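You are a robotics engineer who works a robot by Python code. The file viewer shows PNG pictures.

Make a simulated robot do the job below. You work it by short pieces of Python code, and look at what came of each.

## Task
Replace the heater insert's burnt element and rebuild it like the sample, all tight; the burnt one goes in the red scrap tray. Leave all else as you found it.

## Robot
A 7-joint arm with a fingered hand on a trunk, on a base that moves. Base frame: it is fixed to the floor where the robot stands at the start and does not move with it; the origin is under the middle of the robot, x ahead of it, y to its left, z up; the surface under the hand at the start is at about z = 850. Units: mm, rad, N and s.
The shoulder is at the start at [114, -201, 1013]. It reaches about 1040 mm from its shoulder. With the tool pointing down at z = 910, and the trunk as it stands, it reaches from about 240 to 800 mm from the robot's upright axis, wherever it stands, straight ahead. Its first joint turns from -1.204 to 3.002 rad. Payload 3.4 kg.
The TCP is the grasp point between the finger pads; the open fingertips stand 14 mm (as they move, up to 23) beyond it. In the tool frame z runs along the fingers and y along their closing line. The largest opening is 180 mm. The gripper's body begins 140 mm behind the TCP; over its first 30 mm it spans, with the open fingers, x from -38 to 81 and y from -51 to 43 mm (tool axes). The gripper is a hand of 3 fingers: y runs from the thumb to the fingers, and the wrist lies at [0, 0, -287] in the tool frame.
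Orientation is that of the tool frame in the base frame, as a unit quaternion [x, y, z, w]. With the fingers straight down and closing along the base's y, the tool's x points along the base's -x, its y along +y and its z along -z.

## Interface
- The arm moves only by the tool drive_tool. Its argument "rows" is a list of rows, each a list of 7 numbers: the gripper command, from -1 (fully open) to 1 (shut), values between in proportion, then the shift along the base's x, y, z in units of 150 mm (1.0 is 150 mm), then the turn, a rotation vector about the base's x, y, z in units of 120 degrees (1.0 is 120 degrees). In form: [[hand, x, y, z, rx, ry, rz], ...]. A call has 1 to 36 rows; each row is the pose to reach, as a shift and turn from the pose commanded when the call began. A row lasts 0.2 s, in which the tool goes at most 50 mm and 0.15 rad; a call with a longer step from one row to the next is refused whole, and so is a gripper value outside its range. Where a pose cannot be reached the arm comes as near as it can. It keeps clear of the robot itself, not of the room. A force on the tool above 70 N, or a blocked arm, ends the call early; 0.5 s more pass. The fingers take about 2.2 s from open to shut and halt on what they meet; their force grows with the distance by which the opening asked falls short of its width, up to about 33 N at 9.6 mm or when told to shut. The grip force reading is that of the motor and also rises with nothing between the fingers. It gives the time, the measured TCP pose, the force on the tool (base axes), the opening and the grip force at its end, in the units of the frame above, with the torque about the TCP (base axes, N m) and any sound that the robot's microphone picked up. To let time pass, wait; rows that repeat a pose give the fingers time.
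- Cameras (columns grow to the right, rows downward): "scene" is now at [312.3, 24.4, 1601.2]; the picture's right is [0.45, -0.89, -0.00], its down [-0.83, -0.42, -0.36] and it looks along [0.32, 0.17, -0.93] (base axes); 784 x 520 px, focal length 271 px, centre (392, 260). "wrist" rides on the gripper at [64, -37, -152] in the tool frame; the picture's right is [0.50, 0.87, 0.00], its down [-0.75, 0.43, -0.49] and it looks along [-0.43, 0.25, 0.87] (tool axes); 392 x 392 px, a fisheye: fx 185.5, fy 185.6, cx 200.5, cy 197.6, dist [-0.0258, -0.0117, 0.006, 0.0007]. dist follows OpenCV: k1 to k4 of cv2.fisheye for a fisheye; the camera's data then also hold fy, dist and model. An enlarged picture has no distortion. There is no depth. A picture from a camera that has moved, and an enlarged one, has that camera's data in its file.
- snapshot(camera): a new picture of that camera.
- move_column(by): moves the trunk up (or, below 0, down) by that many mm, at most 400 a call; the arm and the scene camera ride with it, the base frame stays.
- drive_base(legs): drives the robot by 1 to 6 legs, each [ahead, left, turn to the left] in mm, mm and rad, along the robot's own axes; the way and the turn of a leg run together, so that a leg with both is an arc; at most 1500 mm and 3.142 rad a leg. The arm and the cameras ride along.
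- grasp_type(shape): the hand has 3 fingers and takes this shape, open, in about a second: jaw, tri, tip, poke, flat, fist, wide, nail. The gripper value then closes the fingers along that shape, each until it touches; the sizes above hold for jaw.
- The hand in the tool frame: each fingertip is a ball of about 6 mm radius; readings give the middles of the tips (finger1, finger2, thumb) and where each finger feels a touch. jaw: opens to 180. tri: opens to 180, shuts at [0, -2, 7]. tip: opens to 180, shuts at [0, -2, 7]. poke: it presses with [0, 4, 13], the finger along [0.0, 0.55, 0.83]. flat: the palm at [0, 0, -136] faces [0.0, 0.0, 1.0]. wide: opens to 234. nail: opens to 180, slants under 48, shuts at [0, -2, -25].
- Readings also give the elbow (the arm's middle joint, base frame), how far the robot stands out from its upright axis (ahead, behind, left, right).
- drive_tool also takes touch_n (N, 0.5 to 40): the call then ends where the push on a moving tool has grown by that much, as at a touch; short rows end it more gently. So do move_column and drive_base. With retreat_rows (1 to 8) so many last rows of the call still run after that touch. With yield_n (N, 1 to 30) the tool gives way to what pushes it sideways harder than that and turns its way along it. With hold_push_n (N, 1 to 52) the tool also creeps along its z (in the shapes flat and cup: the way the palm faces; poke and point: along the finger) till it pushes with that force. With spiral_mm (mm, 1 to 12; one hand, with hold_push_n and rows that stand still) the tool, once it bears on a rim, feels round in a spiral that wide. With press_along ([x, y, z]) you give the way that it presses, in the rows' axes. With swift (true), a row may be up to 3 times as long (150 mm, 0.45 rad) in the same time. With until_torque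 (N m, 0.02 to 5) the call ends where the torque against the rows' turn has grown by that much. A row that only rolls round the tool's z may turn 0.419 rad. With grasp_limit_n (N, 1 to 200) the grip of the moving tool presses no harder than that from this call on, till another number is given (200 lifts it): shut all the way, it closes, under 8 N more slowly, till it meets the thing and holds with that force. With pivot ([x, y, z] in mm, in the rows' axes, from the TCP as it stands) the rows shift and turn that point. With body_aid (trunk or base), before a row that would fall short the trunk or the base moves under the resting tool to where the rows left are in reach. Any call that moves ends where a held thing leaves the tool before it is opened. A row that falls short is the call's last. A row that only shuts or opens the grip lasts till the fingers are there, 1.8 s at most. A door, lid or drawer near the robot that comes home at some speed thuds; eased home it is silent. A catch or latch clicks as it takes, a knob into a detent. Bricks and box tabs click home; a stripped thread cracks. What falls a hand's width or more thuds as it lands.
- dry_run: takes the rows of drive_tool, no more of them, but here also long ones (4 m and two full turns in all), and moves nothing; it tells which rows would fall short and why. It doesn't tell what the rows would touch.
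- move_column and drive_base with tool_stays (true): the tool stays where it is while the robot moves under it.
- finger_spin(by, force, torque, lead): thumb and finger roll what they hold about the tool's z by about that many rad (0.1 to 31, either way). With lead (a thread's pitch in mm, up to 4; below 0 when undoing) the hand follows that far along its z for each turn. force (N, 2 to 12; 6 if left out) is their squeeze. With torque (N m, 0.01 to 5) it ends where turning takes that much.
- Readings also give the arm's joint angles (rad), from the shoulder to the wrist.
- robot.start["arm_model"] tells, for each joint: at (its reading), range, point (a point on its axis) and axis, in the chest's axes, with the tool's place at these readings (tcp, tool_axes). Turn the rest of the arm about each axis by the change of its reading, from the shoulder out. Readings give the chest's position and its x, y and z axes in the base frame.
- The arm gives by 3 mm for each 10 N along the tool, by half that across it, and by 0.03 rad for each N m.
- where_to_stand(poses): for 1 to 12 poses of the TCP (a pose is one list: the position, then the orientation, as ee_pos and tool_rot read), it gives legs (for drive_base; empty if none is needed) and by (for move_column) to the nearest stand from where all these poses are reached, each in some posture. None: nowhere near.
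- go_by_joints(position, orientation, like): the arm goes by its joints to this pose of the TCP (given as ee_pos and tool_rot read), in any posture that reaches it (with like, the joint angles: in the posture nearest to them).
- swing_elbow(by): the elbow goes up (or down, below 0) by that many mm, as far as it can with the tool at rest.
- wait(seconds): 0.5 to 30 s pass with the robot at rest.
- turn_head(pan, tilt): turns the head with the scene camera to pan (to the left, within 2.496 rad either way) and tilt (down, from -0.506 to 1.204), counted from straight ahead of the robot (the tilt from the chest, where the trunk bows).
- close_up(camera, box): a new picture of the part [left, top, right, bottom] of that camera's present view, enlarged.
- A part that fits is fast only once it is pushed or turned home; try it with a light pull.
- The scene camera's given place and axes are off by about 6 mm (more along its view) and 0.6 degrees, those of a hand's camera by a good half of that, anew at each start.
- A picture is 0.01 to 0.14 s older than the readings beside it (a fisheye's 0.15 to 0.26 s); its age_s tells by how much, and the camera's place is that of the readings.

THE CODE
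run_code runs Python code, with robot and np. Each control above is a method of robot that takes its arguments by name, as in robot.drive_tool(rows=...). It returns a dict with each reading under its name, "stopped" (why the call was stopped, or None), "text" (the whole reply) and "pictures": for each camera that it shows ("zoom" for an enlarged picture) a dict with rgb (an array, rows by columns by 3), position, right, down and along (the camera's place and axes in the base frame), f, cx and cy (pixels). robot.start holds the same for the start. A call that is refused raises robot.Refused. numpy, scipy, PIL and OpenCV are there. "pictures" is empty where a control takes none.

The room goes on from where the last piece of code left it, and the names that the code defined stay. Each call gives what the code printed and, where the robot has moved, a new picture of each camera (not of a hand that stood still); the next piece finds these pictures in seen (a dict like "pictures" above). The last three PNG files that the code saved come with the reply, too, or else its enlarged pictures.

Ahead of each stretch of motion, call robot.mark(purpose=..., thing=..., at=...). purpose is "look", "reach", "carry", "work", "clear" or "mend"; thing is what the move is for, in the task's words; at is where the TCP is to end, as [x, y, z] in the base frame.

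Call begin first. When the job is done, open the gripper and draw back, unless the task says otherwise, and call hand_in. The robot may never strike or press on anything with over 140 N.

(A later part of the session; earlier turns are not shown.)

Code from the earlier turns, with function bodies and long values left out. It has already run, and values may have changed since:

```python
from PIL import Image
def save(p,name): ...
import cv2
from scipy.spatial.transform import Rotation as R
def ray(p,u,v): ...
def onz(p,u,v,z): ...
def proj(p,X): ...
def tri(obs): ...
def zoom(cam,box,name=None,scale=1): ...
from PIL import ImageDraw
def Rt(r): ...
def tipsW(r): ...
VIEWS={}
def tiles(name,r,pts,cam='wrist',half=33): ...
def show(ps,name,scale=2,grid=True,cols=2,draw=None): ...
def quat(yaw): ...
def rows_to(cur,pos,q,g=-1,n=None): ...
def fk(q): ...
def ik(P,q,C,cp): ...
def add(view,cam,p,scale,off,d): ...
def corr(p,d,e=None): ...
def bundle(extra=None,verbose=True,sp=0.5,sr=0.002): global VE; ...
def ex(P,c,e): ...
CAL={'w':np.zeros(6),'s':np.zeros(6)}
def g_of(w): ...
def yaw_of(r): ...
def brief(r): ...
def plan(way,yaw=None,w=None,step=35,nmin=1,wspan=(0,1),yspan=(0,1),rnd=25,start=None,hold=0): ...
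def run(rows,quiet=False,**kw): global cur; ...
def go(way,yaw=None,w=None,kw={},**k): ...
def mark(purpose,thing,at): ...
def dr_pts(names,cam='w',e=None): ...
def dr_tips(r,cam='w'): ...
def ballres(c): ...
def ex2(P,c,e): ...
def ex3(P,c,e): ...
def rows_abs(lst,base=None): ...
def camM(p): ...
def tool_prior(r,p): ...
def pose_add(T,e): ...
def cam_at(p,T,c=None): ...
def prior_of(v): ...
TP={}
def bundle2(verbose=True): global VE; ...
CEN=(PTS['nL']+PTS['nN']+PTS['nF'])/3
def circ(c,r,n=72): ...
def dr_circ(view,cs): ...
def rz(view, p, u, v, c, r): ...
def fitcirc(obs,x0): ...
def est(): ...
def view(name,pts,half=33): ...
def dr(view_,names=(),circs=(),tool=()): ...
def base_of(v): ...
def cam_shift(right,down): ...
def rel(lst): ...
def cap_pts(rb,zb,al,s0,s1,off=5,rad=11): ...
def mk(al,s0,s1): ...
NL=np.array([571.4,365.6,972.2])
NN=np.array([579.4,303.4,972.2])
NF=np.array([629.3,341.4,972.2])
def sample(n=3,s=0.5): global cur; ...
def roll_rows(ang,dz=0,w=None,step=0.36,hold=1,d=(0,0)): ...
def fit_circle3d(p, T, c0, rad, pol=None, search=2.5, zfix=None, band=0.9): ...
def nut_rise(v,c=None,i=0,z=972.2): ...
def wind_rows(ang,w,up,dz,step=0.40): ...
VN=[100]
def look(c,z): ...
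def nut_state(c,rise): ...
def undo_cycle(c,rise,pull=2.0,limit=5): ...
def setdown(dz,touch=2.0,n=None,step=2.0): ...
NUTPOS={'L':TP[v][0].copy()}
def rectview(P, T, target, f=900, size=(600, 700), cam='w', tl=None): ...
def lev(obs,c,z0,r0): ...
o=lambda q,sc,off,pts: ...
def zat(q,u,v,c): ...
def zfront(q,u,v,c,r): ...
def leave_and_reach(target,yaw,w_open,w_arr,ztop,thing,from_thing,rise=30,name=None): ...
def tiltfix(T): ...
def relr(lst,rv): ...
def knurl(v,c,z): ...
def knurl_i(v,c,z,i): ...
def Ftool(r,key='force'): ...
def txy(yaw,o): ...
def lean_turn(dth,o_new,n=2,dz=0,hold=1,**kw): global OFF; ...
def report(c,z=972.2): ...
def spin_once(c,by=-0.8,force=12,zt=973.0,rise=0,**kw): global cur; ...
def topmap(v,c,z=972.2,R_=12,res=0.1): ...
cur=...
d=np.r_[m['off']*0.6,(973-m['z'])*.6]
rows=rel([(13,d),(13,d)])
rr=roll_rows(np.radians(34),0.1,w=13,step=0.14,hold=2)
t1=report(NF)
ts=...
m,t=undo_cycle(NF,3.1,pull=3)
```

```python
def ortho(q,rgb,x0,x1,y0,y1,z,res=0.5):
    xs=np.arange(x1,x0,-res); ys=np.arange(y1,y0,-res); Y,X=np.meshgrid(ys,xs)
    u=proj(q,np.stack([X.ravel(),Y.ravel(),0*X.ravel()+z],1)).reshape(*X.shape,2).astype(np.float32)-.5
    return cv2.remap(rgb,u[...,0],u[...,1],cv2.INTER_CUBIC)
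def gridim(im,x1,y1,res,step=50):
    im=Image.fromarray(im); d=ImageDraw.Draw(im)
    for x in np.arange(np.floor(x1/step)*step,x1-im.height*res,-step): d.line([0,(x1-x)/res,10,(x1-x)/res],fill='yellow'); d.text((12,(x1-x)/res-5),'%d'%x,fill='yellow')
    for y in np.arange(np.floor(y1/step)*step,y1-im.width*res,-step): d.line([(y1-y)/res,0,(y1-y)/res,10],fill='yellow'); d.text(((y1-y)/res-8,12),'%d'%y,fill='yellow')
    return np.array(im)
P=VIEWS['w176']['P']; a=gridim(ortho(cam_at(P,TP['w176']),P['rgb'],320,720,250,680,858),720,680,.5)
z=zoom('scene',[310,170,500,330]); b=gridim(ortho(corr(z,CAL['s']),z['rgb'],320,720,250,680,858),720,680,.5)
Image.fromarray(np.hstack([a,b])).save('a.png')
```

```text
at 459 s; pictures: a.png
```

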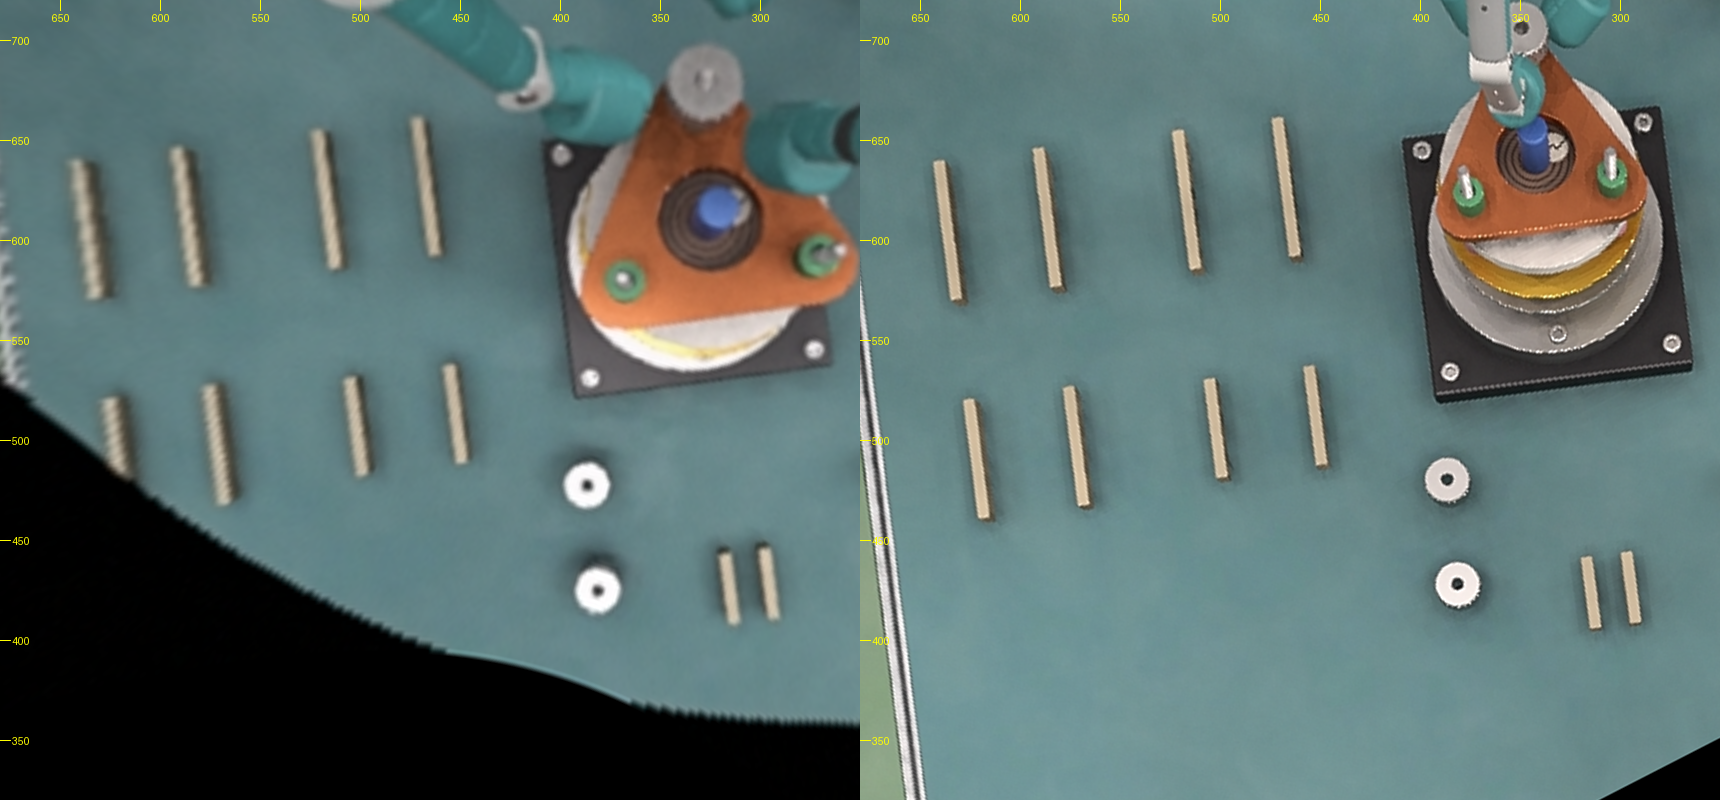

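```python
SF=np.array([432,432])
mark('carry','nut F',[*SF,868])
run(rel([(None,(0,0,z)) for z in (3,7,12,18,25)]),quiet=True,touch_n=8)
print(cur['stopped'],cur['force'],cur['gripper_force'],cur['width'])
if cur['stopped'] is None and cur['gripper_force']>2:
    p=np.array(cur['ee_pos'])
    rows=plan([[p[0]-10,p[1]+4,1022],[490,405,1015],[*SF,935],[*SF,877]],np.radians(37.5),None,rnd=35,hold=1,start=est())
    print(len(rows)); run(rows)
    v,t=look(SF,872); show(t,'a.png',scale=1.5)
    if cur['gripper_force']>2 and cur['stopped'] is None:
        setdown(13,touch=2.0); b=est(); NUTPOS['F']=np.array(b['ee_pos']); print(NUTPOS)
```

```text
None [1.1, -0.4, -0.3] 4.9 16.9
20
t 464.6 pos [432.0, 431.5, 876.2] yaw 37.7 tilt [-4.4  0.6] F [0.1, -0.5, 0.2] T [0.01, 0.0, -0.02] w 16.9 gf 5.5 stop None
    fingertips: [[12.7, 8.2, 6.8], [-12.4, 8.3, 6.8], [0.3, -14.3, 7.1]]
    touch: [[10.2, 6.3, 6.5], [-8.1, 5.8, 6.5], [1.4, -9.8, 6.6]]
    joints allow a turn about the tool's z of: [4.014, -2.618]
t 466.3 pos [431.0, 431.3, 864.2] yaw 37.7 tilt [-4.4  0.6] F [-0.1, 0.2, 1.2] T [-0.03, -0.01, -0.03] w 16.9 gf 5.3 stop None
    fingertips: [[12.7, 8.2, 6.8], [-12.4, 8.3, 6.8], [0.3, -14.3, 7.1]]
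    touch: [[9.5, 6.2, 7.6], [-8.0, 6.2, 7.1], [0.6, -10.0, 6.7]]
    joints allow a turn about the tool's z of: [4.014, -2.618]
{'L': array([479.06, 385.5 , 867.56]), 'N': array([428.15, 380.56, 866.75]), 'F': array([431.24, 431.16, 864.69])}
at 466 s; pictures: scene, wrist, a.png
```

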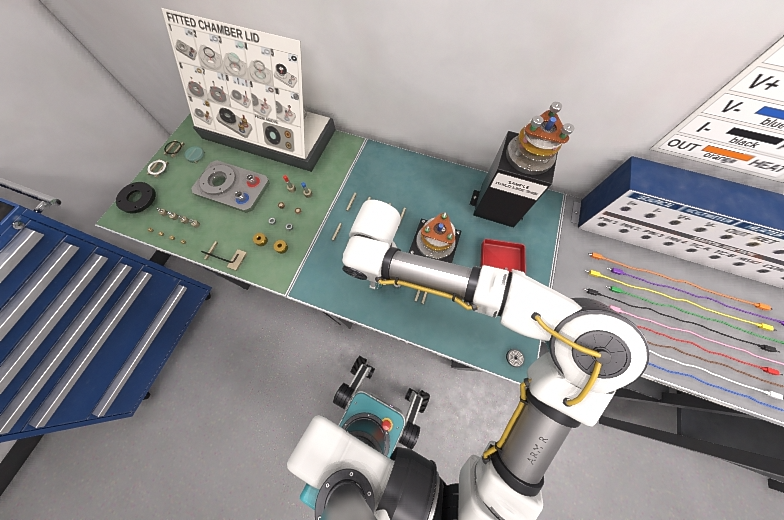

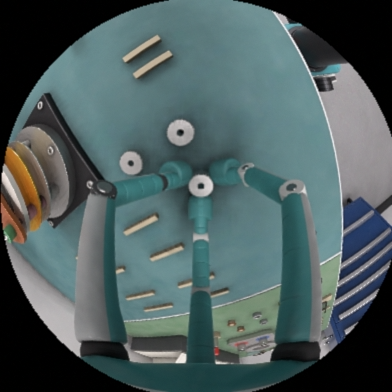

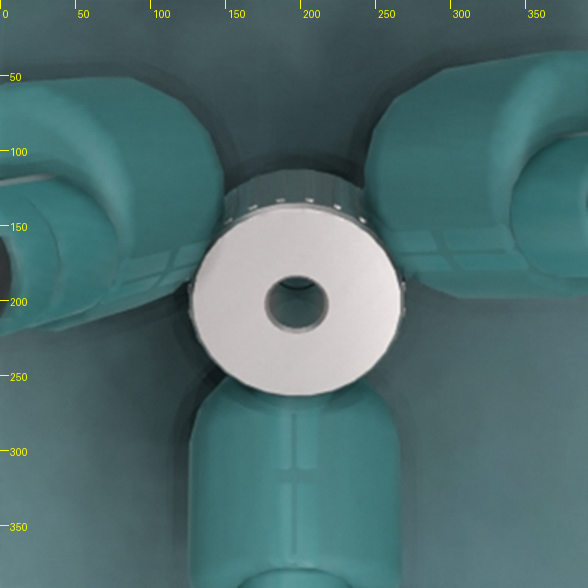

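```python
b=est(); p=np.array(b['ee_pos'])
mark('clear','nut F',p+[0,0,30]); run(rel([(33,(0,0,0.5))]),quiet=True)
mark('reach','orange clamp plate',[*CEN[:2],953.5])
rows=plan([[*p[:2],960],[510,385,1025],[*CEN[:2],1025],[*CEN[:2],990]],np.radians(37.5),72,rnd=30,wspan=(.25,.8),start=b,hold=1); print(len(rows)); run(rows)
VN[0]+=1; v='w%d'%VN[0]
pts=[np.array([*CEN[:2],950])+28*np.array([np.cos(a),np.sin(a),0]) for a in np.radians([7.4,67.4,127.4,187.4,247.4,307.4])]
t=view(v,pts); print(v)
show(t,'a.png',scale=1.5,cols=3,draw=dr(v,[np.array([*NL[:2],976.4]),np.array([*NN[:2],976.4]),np.array([*NF[:2],976.4])],[(np.array([*CEN[:2],949.5]),30)]))
```

```text
14
t 471.1 pos [593.4, 336.1, 988.4] yaw 37.7 tilt [-4.4  0.6] F [-0.1, -0.4, 0.3] T [0.01, 0.0, -0.01] w 71.4 gf 0.0 stop None
    fingertips: [[36.0, 20.7, 8.2], [-36.2, 20.6, 7.8], [-0.3, -42.1, 6.5]]
    joints allow a turn about the tool's z of: [4.363, -2.094]
w196
at 471 s; pictures: scene, wrist, a.png
```

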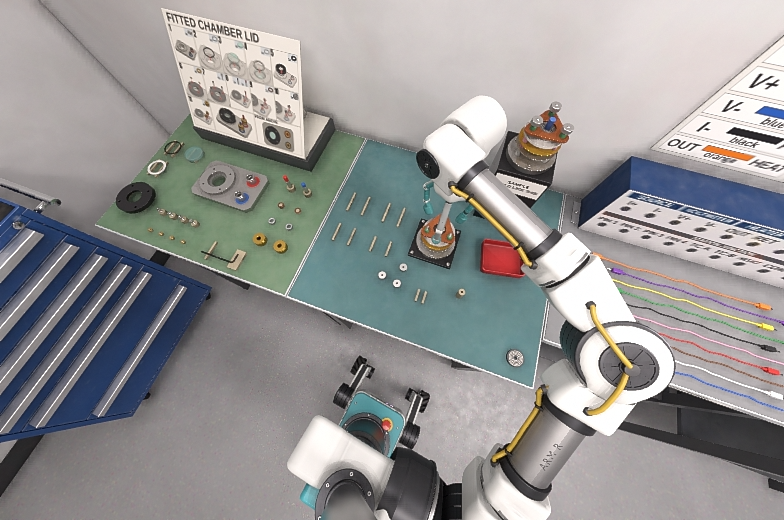

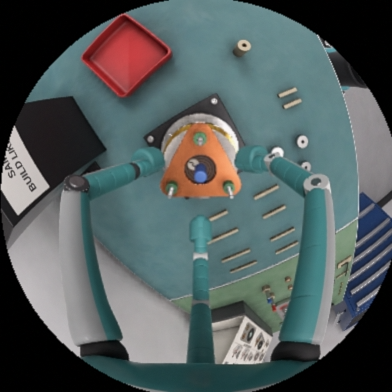

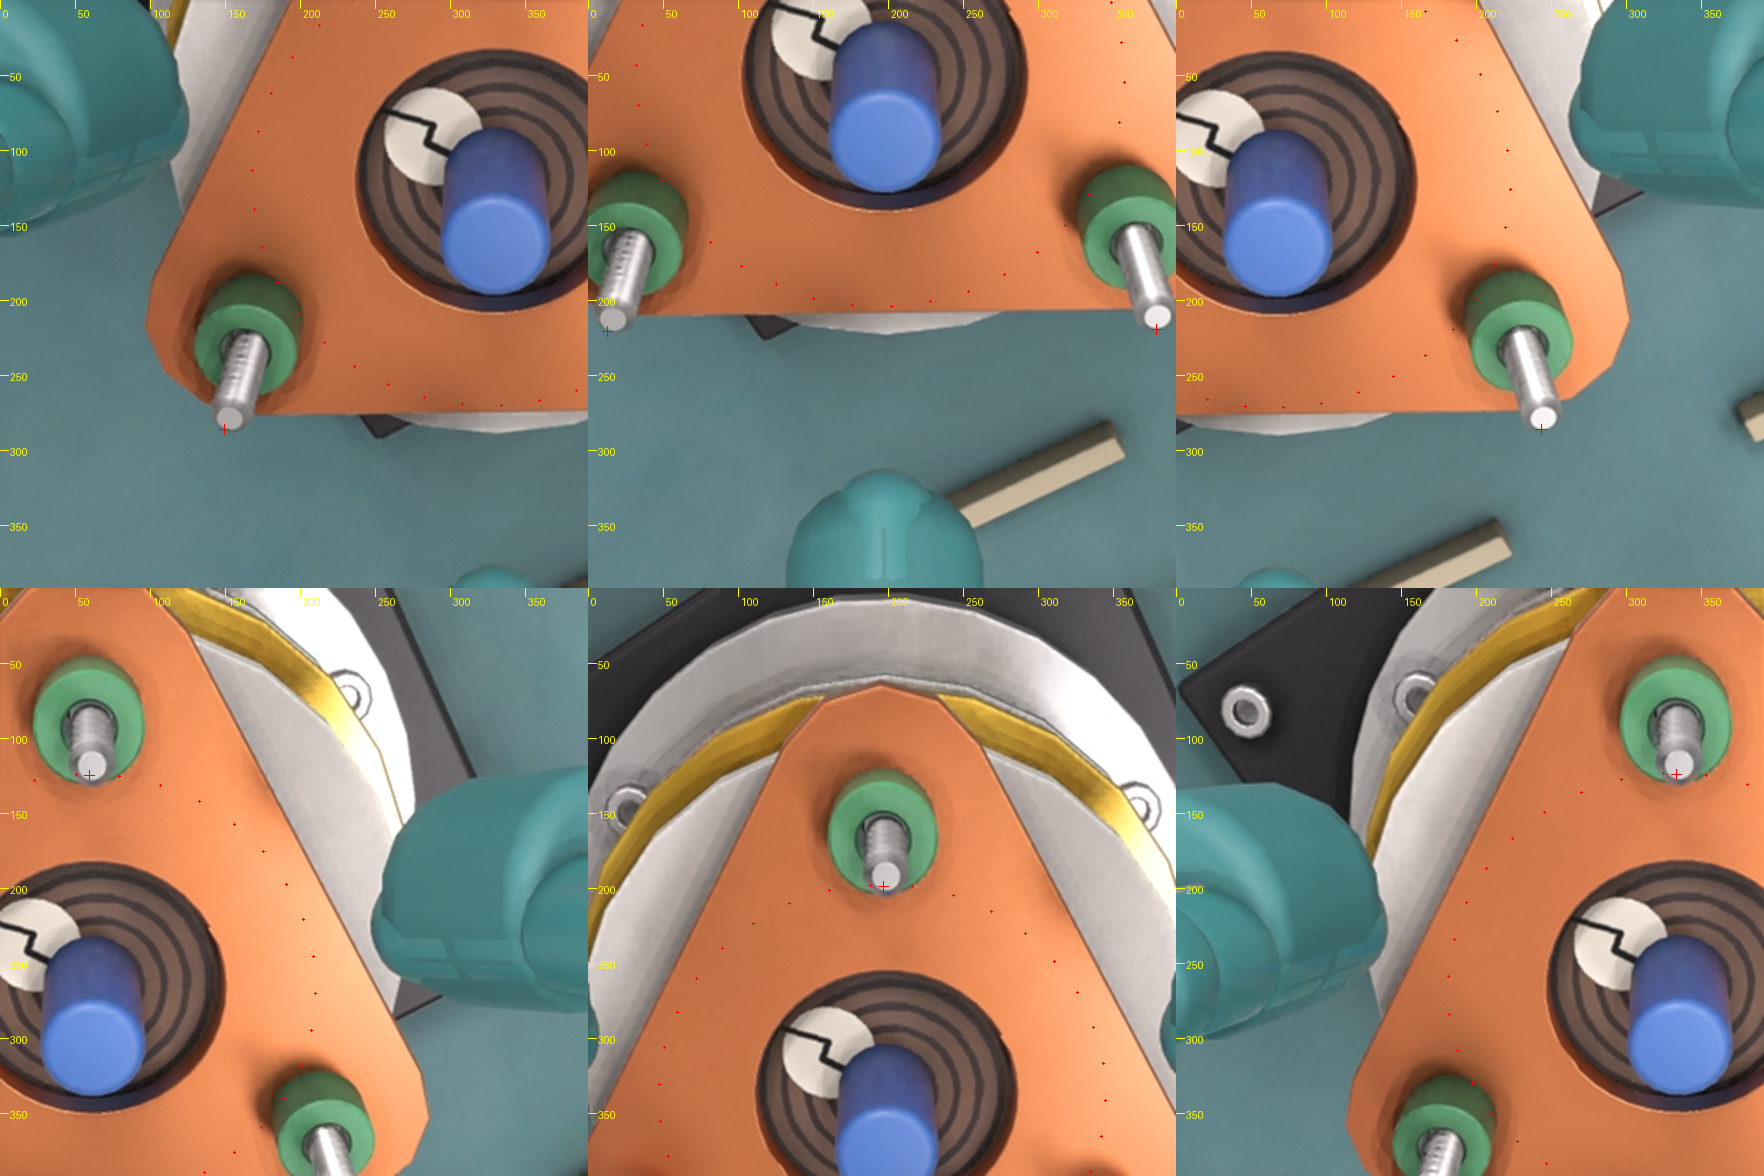

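```python
STUD=np.array([[*NL[:2],976.4],[*NN[:2],976.4],[*NF[:2],976.4]])
def simfit(q,meas,model):
    # tool offset (dx,dy,dz,dyaw) that brings the apparent points (same z as model) onto the model points
    from scipy.optimize import least_squares
    D=meas-q['position']
    def res(x):
        Rz=R.from_euler('z',x[3]).as_matrix(); c=model.mean(0); pos=(q['position']-c)@Rz.T+c+x[:3]; d=D@Rz.T
        k=(model[:,2]-pos[2])/d[:,2]; return ((pos+d*k[:,None])-model)[:,:2].ravel()
    o=least_squares(res,np.zeros(4)); return o.x,np.abs(o.fun).max()
def studfix(which=(0,1,2),search=3,draw=True):
    VN[0]+=1; v='w%d'%VN[0]; t=view(v,[STUD[i] for i in which]); T=TP[v]; me=[]
    for i,p in zip(which,t):
        c,r,s=fit_circle3d(p,T,STUD[i],1.45,pol=1,search=search); me.append(c); print('   stud',i,(c-STUD[i])[:2].round(2),'r %.2f s %.0f'%(r,s))
    x,e=simfit(cam_at(t[0],T),np.array(me),STUD[list(which)]); pos=T[0]+x[:3]
    print('  tool at',pos.round(2),'rel CEN',(pos[:2]-CEN[:2]).round(2),'dyaw %.2f'%np.degrees(x[3]),'res %.2f'%e,'prior',T[0].round(1))
    return dict(v=v,pos=pos,dyaw=x[3],T=T,me=me,t=t)
S=studfix()
show(S['t'],'a.png',scale=1.5,cols=3,draw=dr(S['v'],[],[(c,1.45) for c in S['me']]))
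```

```text
stud 0 [-0.75 -1.5 ] r 1.45 s 100
   stud 1 [-0.74 -0.63] r 1.59 s 99
   stud 2 [-1.29 -1.12] r 1.51 s 94
  tool at [593.59 336.64 990.68] rel CEN [ 0.24 -0.1 ] dyaw -0.06 res 0.07 prior [593.  336.4 988.8]
at 471 s; pictures: a.png
```

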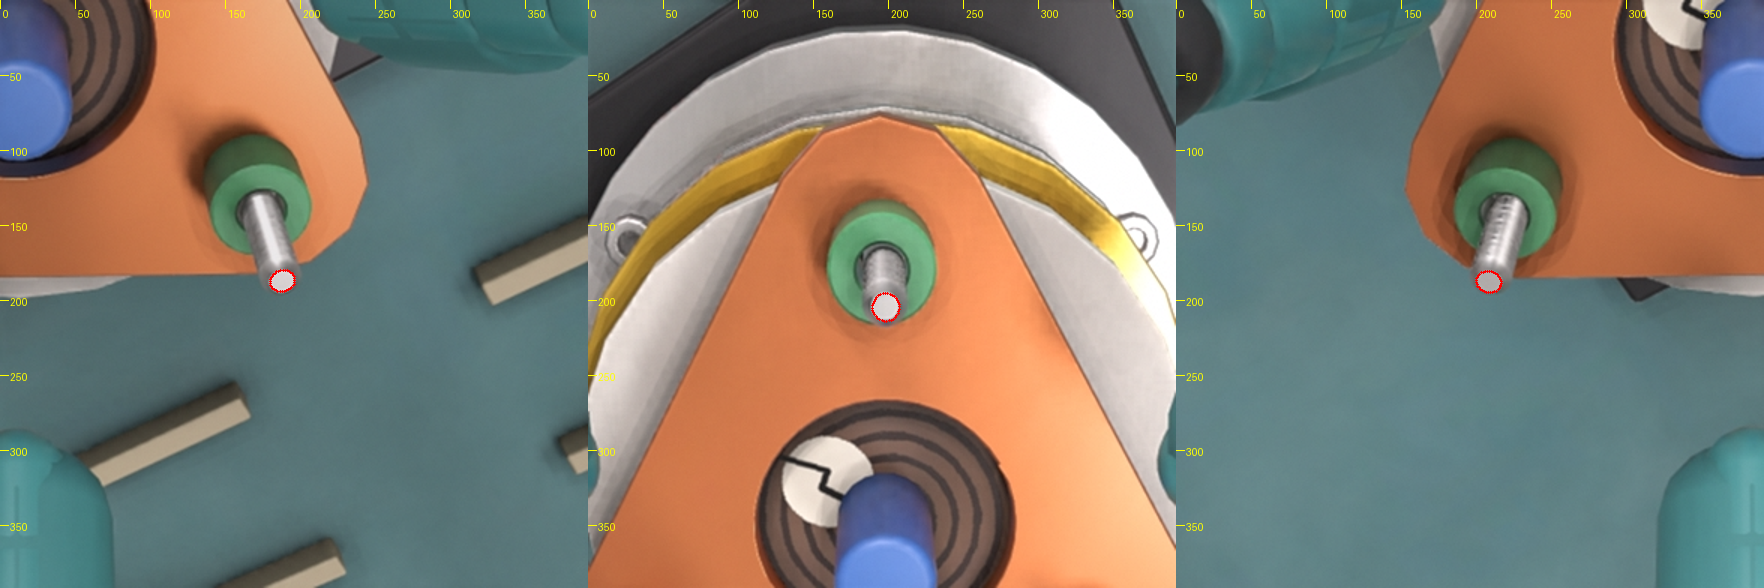

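```python
dz=953.0-989.9
run(rel([(78,(-0.1,0.05,dz*.25)),(78,(-.2,.1,dz*.6)),(78,(-.2,.1,dz*.82))]),quiet=True)
run(rel([(76,(0,0,dz*.09)),(76,(0,0,dz*.18)),(76,(0,0,dz*.18))]),touch_n=3)
S=studfix()
v=S['v']; pts=[np.array([*CEN[:2],947])+36*np.array([np.cos(a),np.sin(a),0]) for a in np.radians([67.4,187.4,307.4])]
t=view(v+'b',pts)
show(t,'a.png',scale=1.5,cols=3)
```

```text
t 473.1 pos [593.5, 336.1, 952.6] yaw 37.7 tilt [-4.4  0.6] F [-0.6, 0.6, 0.3] T [-0.04, 0.0, -0.01] w 75.5 gf 0.0 stop None
    fingertips: [[38.9, 21.8, 7.4], [-38.2, 21.6, 8.0], [0.4, -44.0, 7.2]]
    joints allow a turn about the tool's z of: [4.363, -2.094]
   stud 0 [1.44 0.28] r 1.56 s 94
   stud 1 [ 1.37 -0.15] r 1.58 s 93
   stud 2 [1.56 0.06] r 1.45 s 79
  tool at [592.33 336.91 952.51] rel CEN [-1.02  0.17] dyaw 0.07 res 0.07 prior [593.7 336.7 953.1]
at 473 s; pictures: scene, wrist, a.png
```

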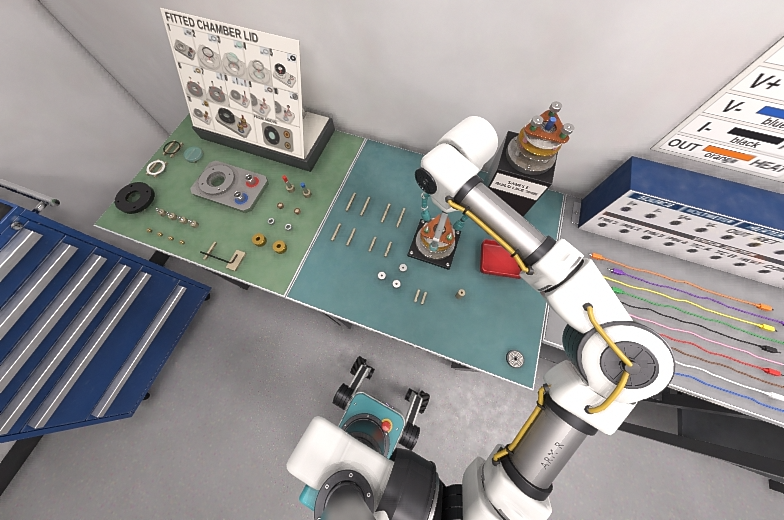

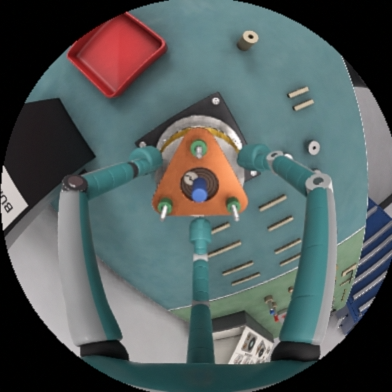

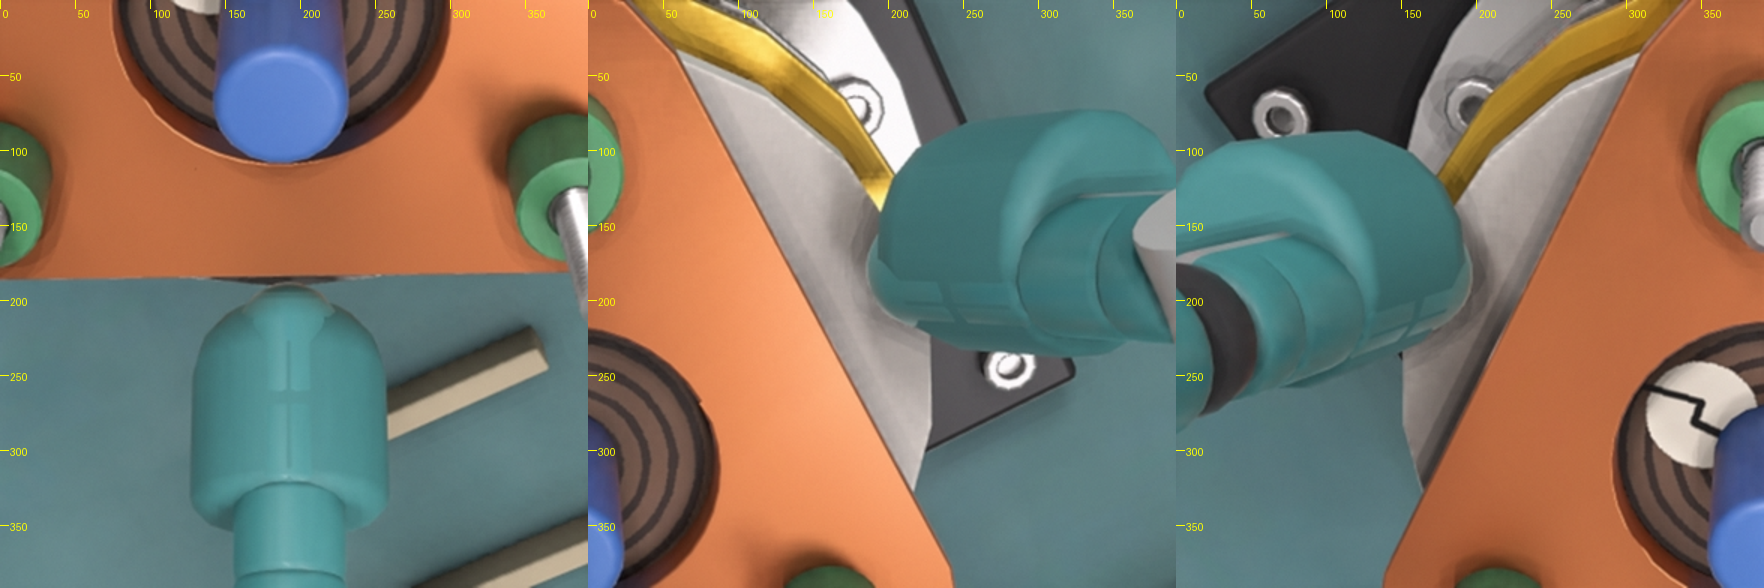

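```python
d=(0.7,-0.1,0.6)
run(rel([(66,d),(55,d),(55,d),(55,d)]),grasp_limit_n=5)
S=studfix(); S_clamp0=S
v=S['v']; t=view(v+'b',pts)
show(t,'a.png',scale=1.5,cols=3)
```

```text
t 474.7 pos [595.0, 336.7, 953.1] yaw 37.7 tilt [-4.4  0.6] F [0.3, 0.6, 0.7] T [0.01, 0.0, 0.0] w 61.7 gf 4.7 stop None
    mean force: [0.03, 0.53, -0.18]
    fingertips: [[31.9, 19.3, 8.4], [-31.8, 18.3, 7.2], [-0.8, -36.9, 6.8]]
    touch: [[29.5, 17.1, 8.5], [-29.1, 16.4, 7.0], [0.2, -33.1, 7.5]]
    joints allow a turn about the tool's z of: [4.363, -2.094]
   stud 0 [1.05 0.47] r 1.58 s 94
   stud 1 [1.21 0.36] r 1.52 s 95
   stud 2 [0.98 0.34] r 1.47 s 80
  tool at [593.42 336.74 953.09] rel CEN [ 0.07 -0.  ] dyaw -0.04 res 0.11 prior [594.5 337.2 953. ]
at 475 s; pictures: scene, wrist, a.png
```

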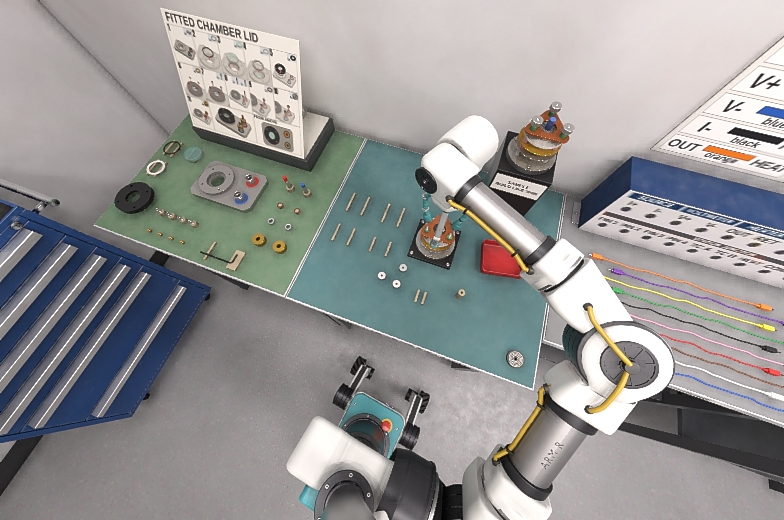

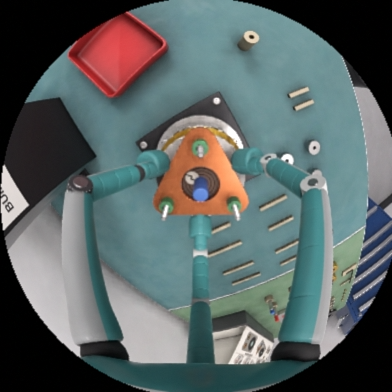

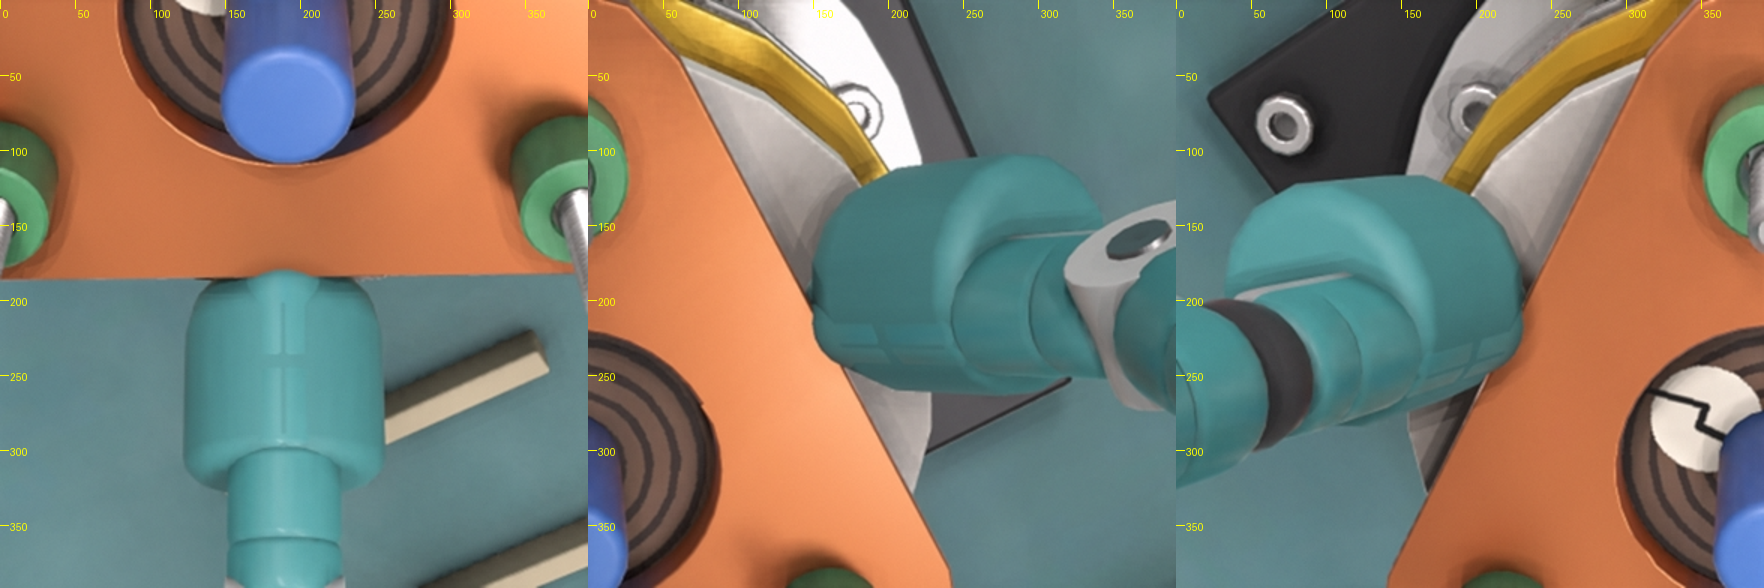

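```python
REST=np.array([509,477])
mark('carry','orange clamp plate with the green spacers',[*REST,868])
run(rel([(None,(0,0,z)) for z in (1.5,4,7,11,15,15)]),touch_n=6)
S=studfix(); t=view(S['v']+'b',[np.array([*CEN[:2],962])])
show(S['t']+t,'a.png',scale=1.2,cols=4)
```

```text
t 476.2 pos [593.9, 336.6, 968.2] yaw 37.7 tilt [-4.4  0.6] F [0.1, -1.1, -2.8] T [-0.01, 0.02, -0.06] w 61.7 gf 5.3 stop None
    fingertips: [[32.7, 19.3, 8.8], [-32.1, 18.7, 7.3], [-0.8, -36.9, 6.8]]
    touch: [[28.8, 16.9, 8.4], [-28.2, 17.5, 6.6], [0.3, -32.0, 7.3]]
    joints allow a turn about the tool's z of: [4.363, -2.094]
   stud 0 [0.14 1.82] r 1.61 s 99
   stud 1 [0.33 0.5 ] r 1.63 s 98
   stud 2 [1.26 1.32] r 1.56 s 86
  tool at [594.2  337.36 965.64] rel CEN [0.85 0.61] dyaw -0.03 res 0.04 prior [594.2 337.2 968.4]
at 476 s; pictures: scene, wrist, a.png
```

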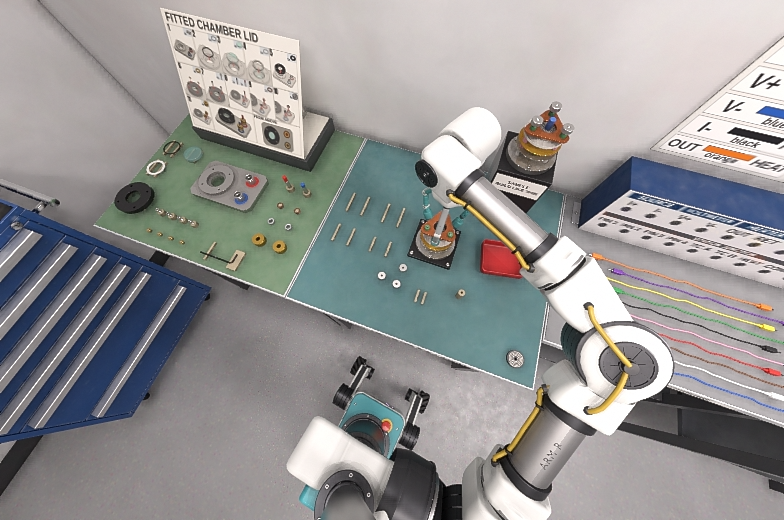

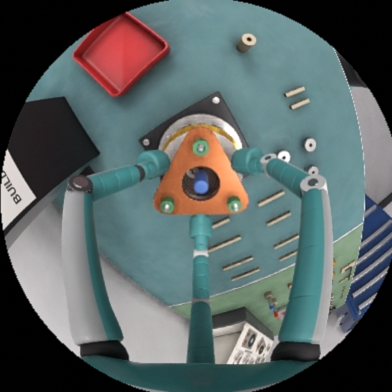

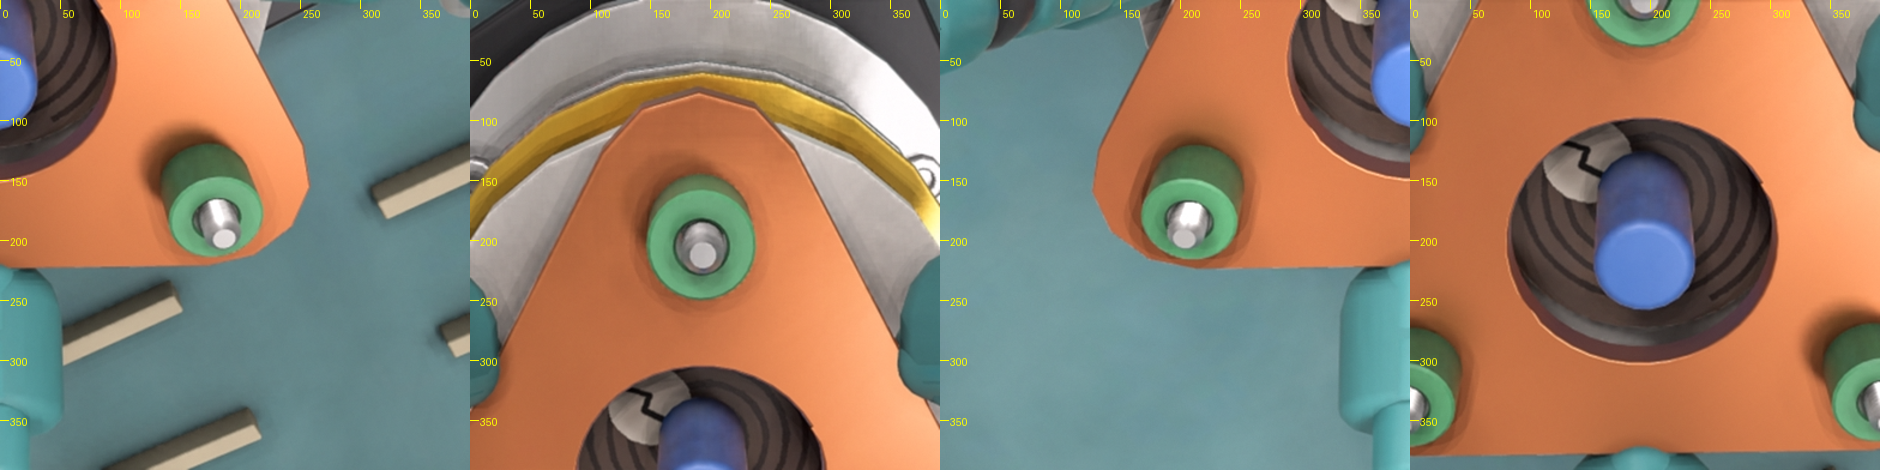

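```python
run(rel([(None,(-0.5,-0.4,z)) for z in (2,5,9,13,17,21,25,28,28)]),touch_n=6)
VN[0]+=1; v='w%d'%VN[0]; zc=cur['ee_pos'][2]+5.5
t=view(v,[np.array([*c[:2],zc]) for c in (NL,NN,NF,CEN)]); V_up=v
show(t,'a.png',scale=1.2,cols=4)
```

```text
t 478.3 pos [594.3, 337.0, 997.8] yaw 37.7 tilt [-4.4  0.6] F [-0.2, -0.4, -2.4] T [0.0, -0.01, 0.0] w 62.0 gf 5.2 stop None
    fingertips: [[32.1, 18.8, 8.0], [-32.1, 18.7, 7.3], [-0.8, -36.9, 6.8]]
    touch: [[29.7, 16.1, 6.5], [-27.6, 17.5, 6.9], [0.5, -32.4, 6.3]]
    joints allow a turn about the tool's z of: [4.363, -2.094]
at 478 s; pictures: scene, wrist, a.png
```

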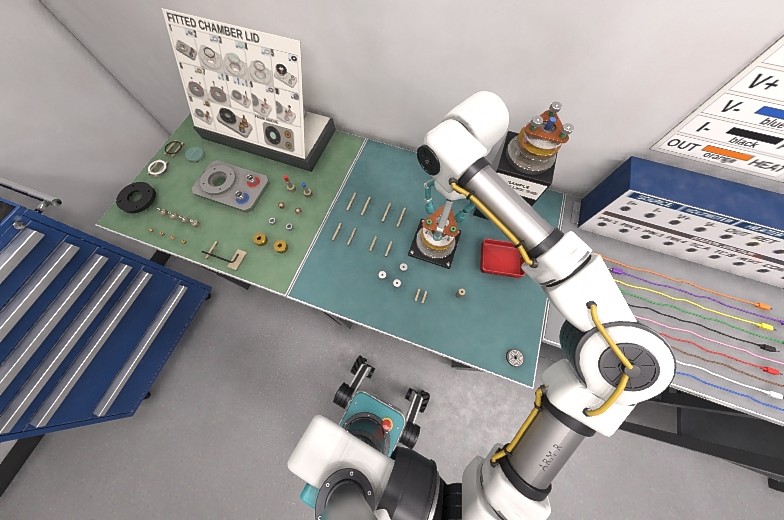

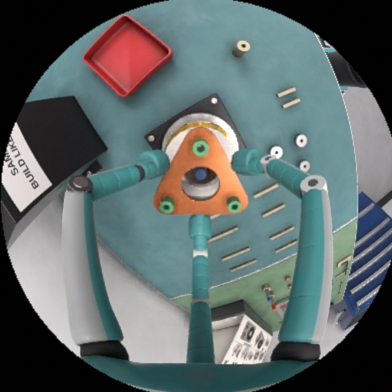

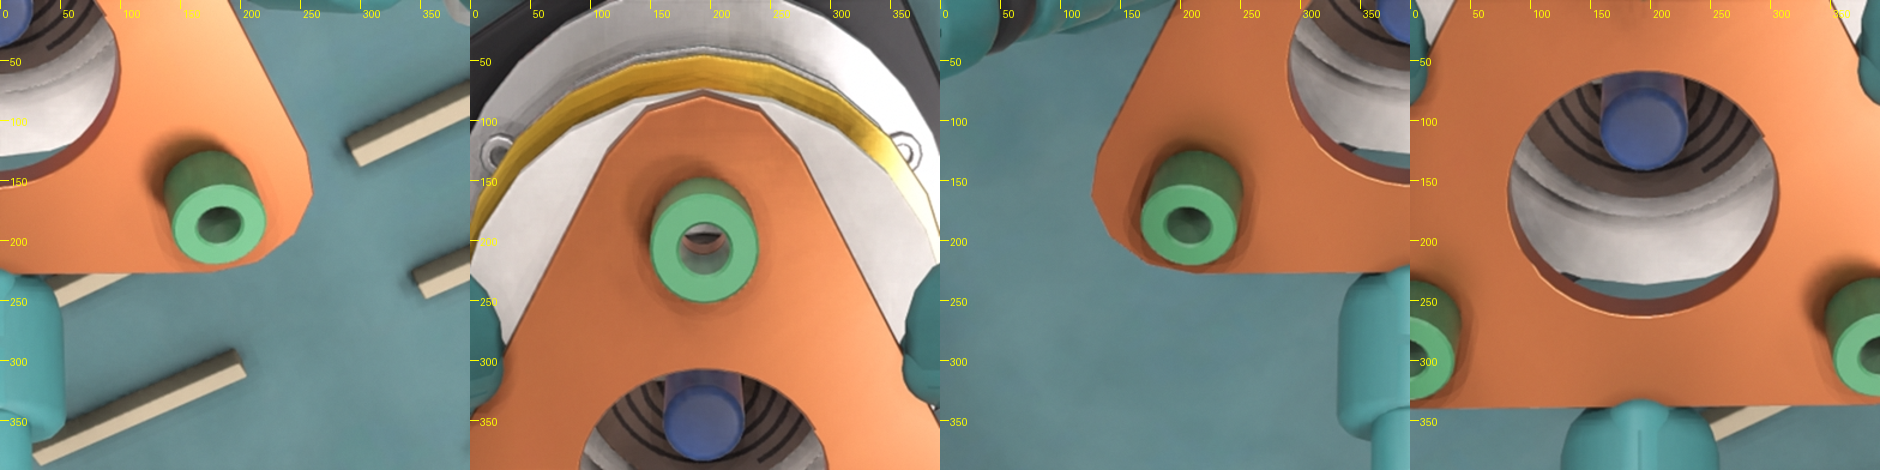

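```python
ey=np.array([-np.sin(np.radians(7.4)),np.cos(np.radians(7.4))]); CP=REST+4*ey
mark('carry','orange clamp plate with the green spacers',[*CP,867])
b=est(); p=np.array(b['ee_pos'])
rows=plan([[*(p[:2]*.8+CP*.2),1008],[*CP,1000],[*CP,884]],np.radians(67.4),None,step=20,rnd=45,hold=1,start=b,yspan=(.1,.85)); print(len(rows)); run(rows,grasp_limit_n=6)
VN[0]+=1; v='w%d'%VN[0]
ends=[np.array([531,505,858]),np.array([481,499,858]),np.array([537,455,858]),np.array([487,449.5,858])]
t=view(v,ends)
show(t,'a.png',scale=1.2,cols=4,draw=dr(v,ends))
```

```text
20
t 482.6 pos [508.2, 481.7, 881.8] yaw 66.8 tilt [ 6.6 -2.8] F [-0.1, 0.5, -0.9] T [0.04, 0.03, -0.01] w 62.0 gf 5.3 stop None
    fingertips: [[31.7, 19.5, 6.9], [-32.1, 18.7, 7.3], [-0.8, -36.9, 6.8]]
    touch: [[28.4, 16.7, 7.3], [-28.5, 16.5, 7.7], [-0.3, -33.2, 6.8]]
    joints allow a turn about the tool's z of: [4.712, -1.745]
at 483 s; pictures: scene, wrist, a.png
```

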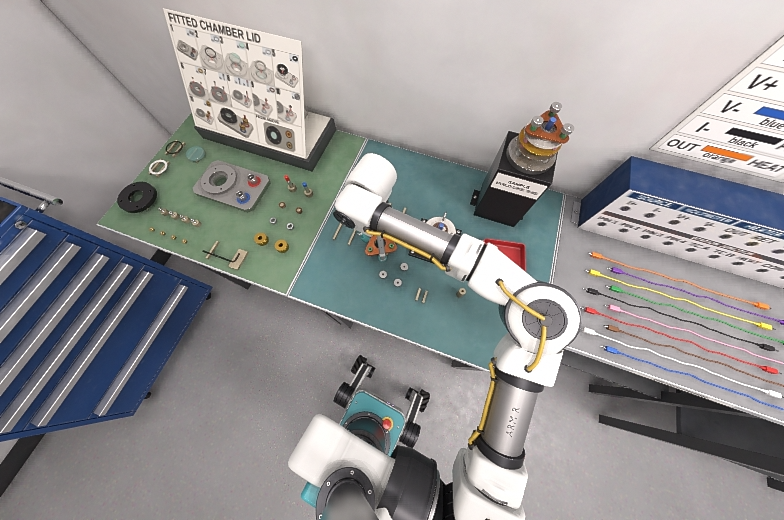

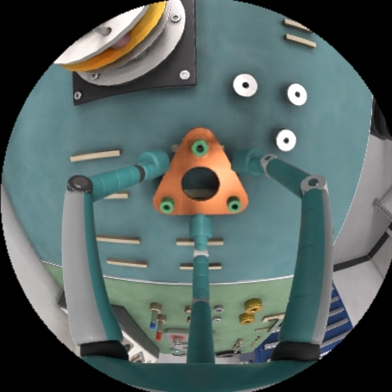

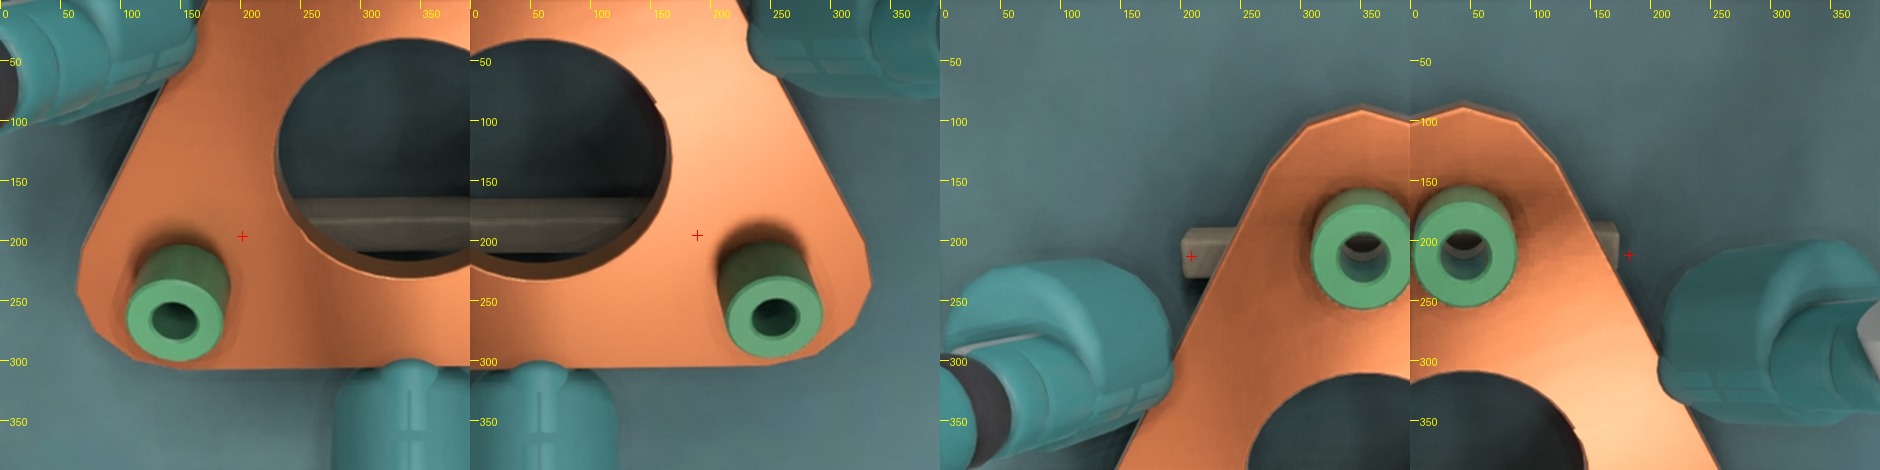

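```python
run(rel([(None,(1.5*min(1,i/3),0,-z)) for i,z in enumerate((4,8,11,13,14.5,16,17.5,19,20.5),1)]),touch_n=3)
b=est(); CLAMP_REST=dict(pos=np.array(b['ee_pos']),yaw=yaw_of(cur),rot=b['tool_rot']); print(CLAMP_REST)
VN[0]+=1; v='w%d'%VN[0]; t=view(v,ends); V_rest=v
show(t,'a.png',scale=1.2,cols=4,draw=dr(v,ends))
```

```text
t 484.7 pos [511.2, 480.4, 867.5] yaw 66.9 tilt [ 3.9 -2.2] F [0.1, -0.1, 0.4] T [0.03, 0.06, -0.04] w 62.2 gf 6.3 stop stopped in row 8: the force on the tool changed by as much as was asked; the commanded pose now lies on the row's line, as far along as the tool got
    fingertips: [[31.7, 19.5, 6.9], [-31.9, 17.6, 6.9], [-0.8, -36.9, 6.8]]
    touch: [[28.2, 17.9, 8.0], [-27.8, 16.2, 7.4], [0.3, -32.4, 7.0]]
    joints allow a turn about the tool's z of: [4.712, -1.745]
    stopped in row 8: the force on the tool changed by as much as was asked; the commanded pose now lies on the row's line, as far along as the tool got
{'pos': array([509.75, 480.54, 867.72]), 'yaw': np.float64(1.1676799794227788), 'rot': array([-0.55,  0.83, -0.  ,  0.  ])}
at 485 s; pictures: scene, wrist, a.png
```

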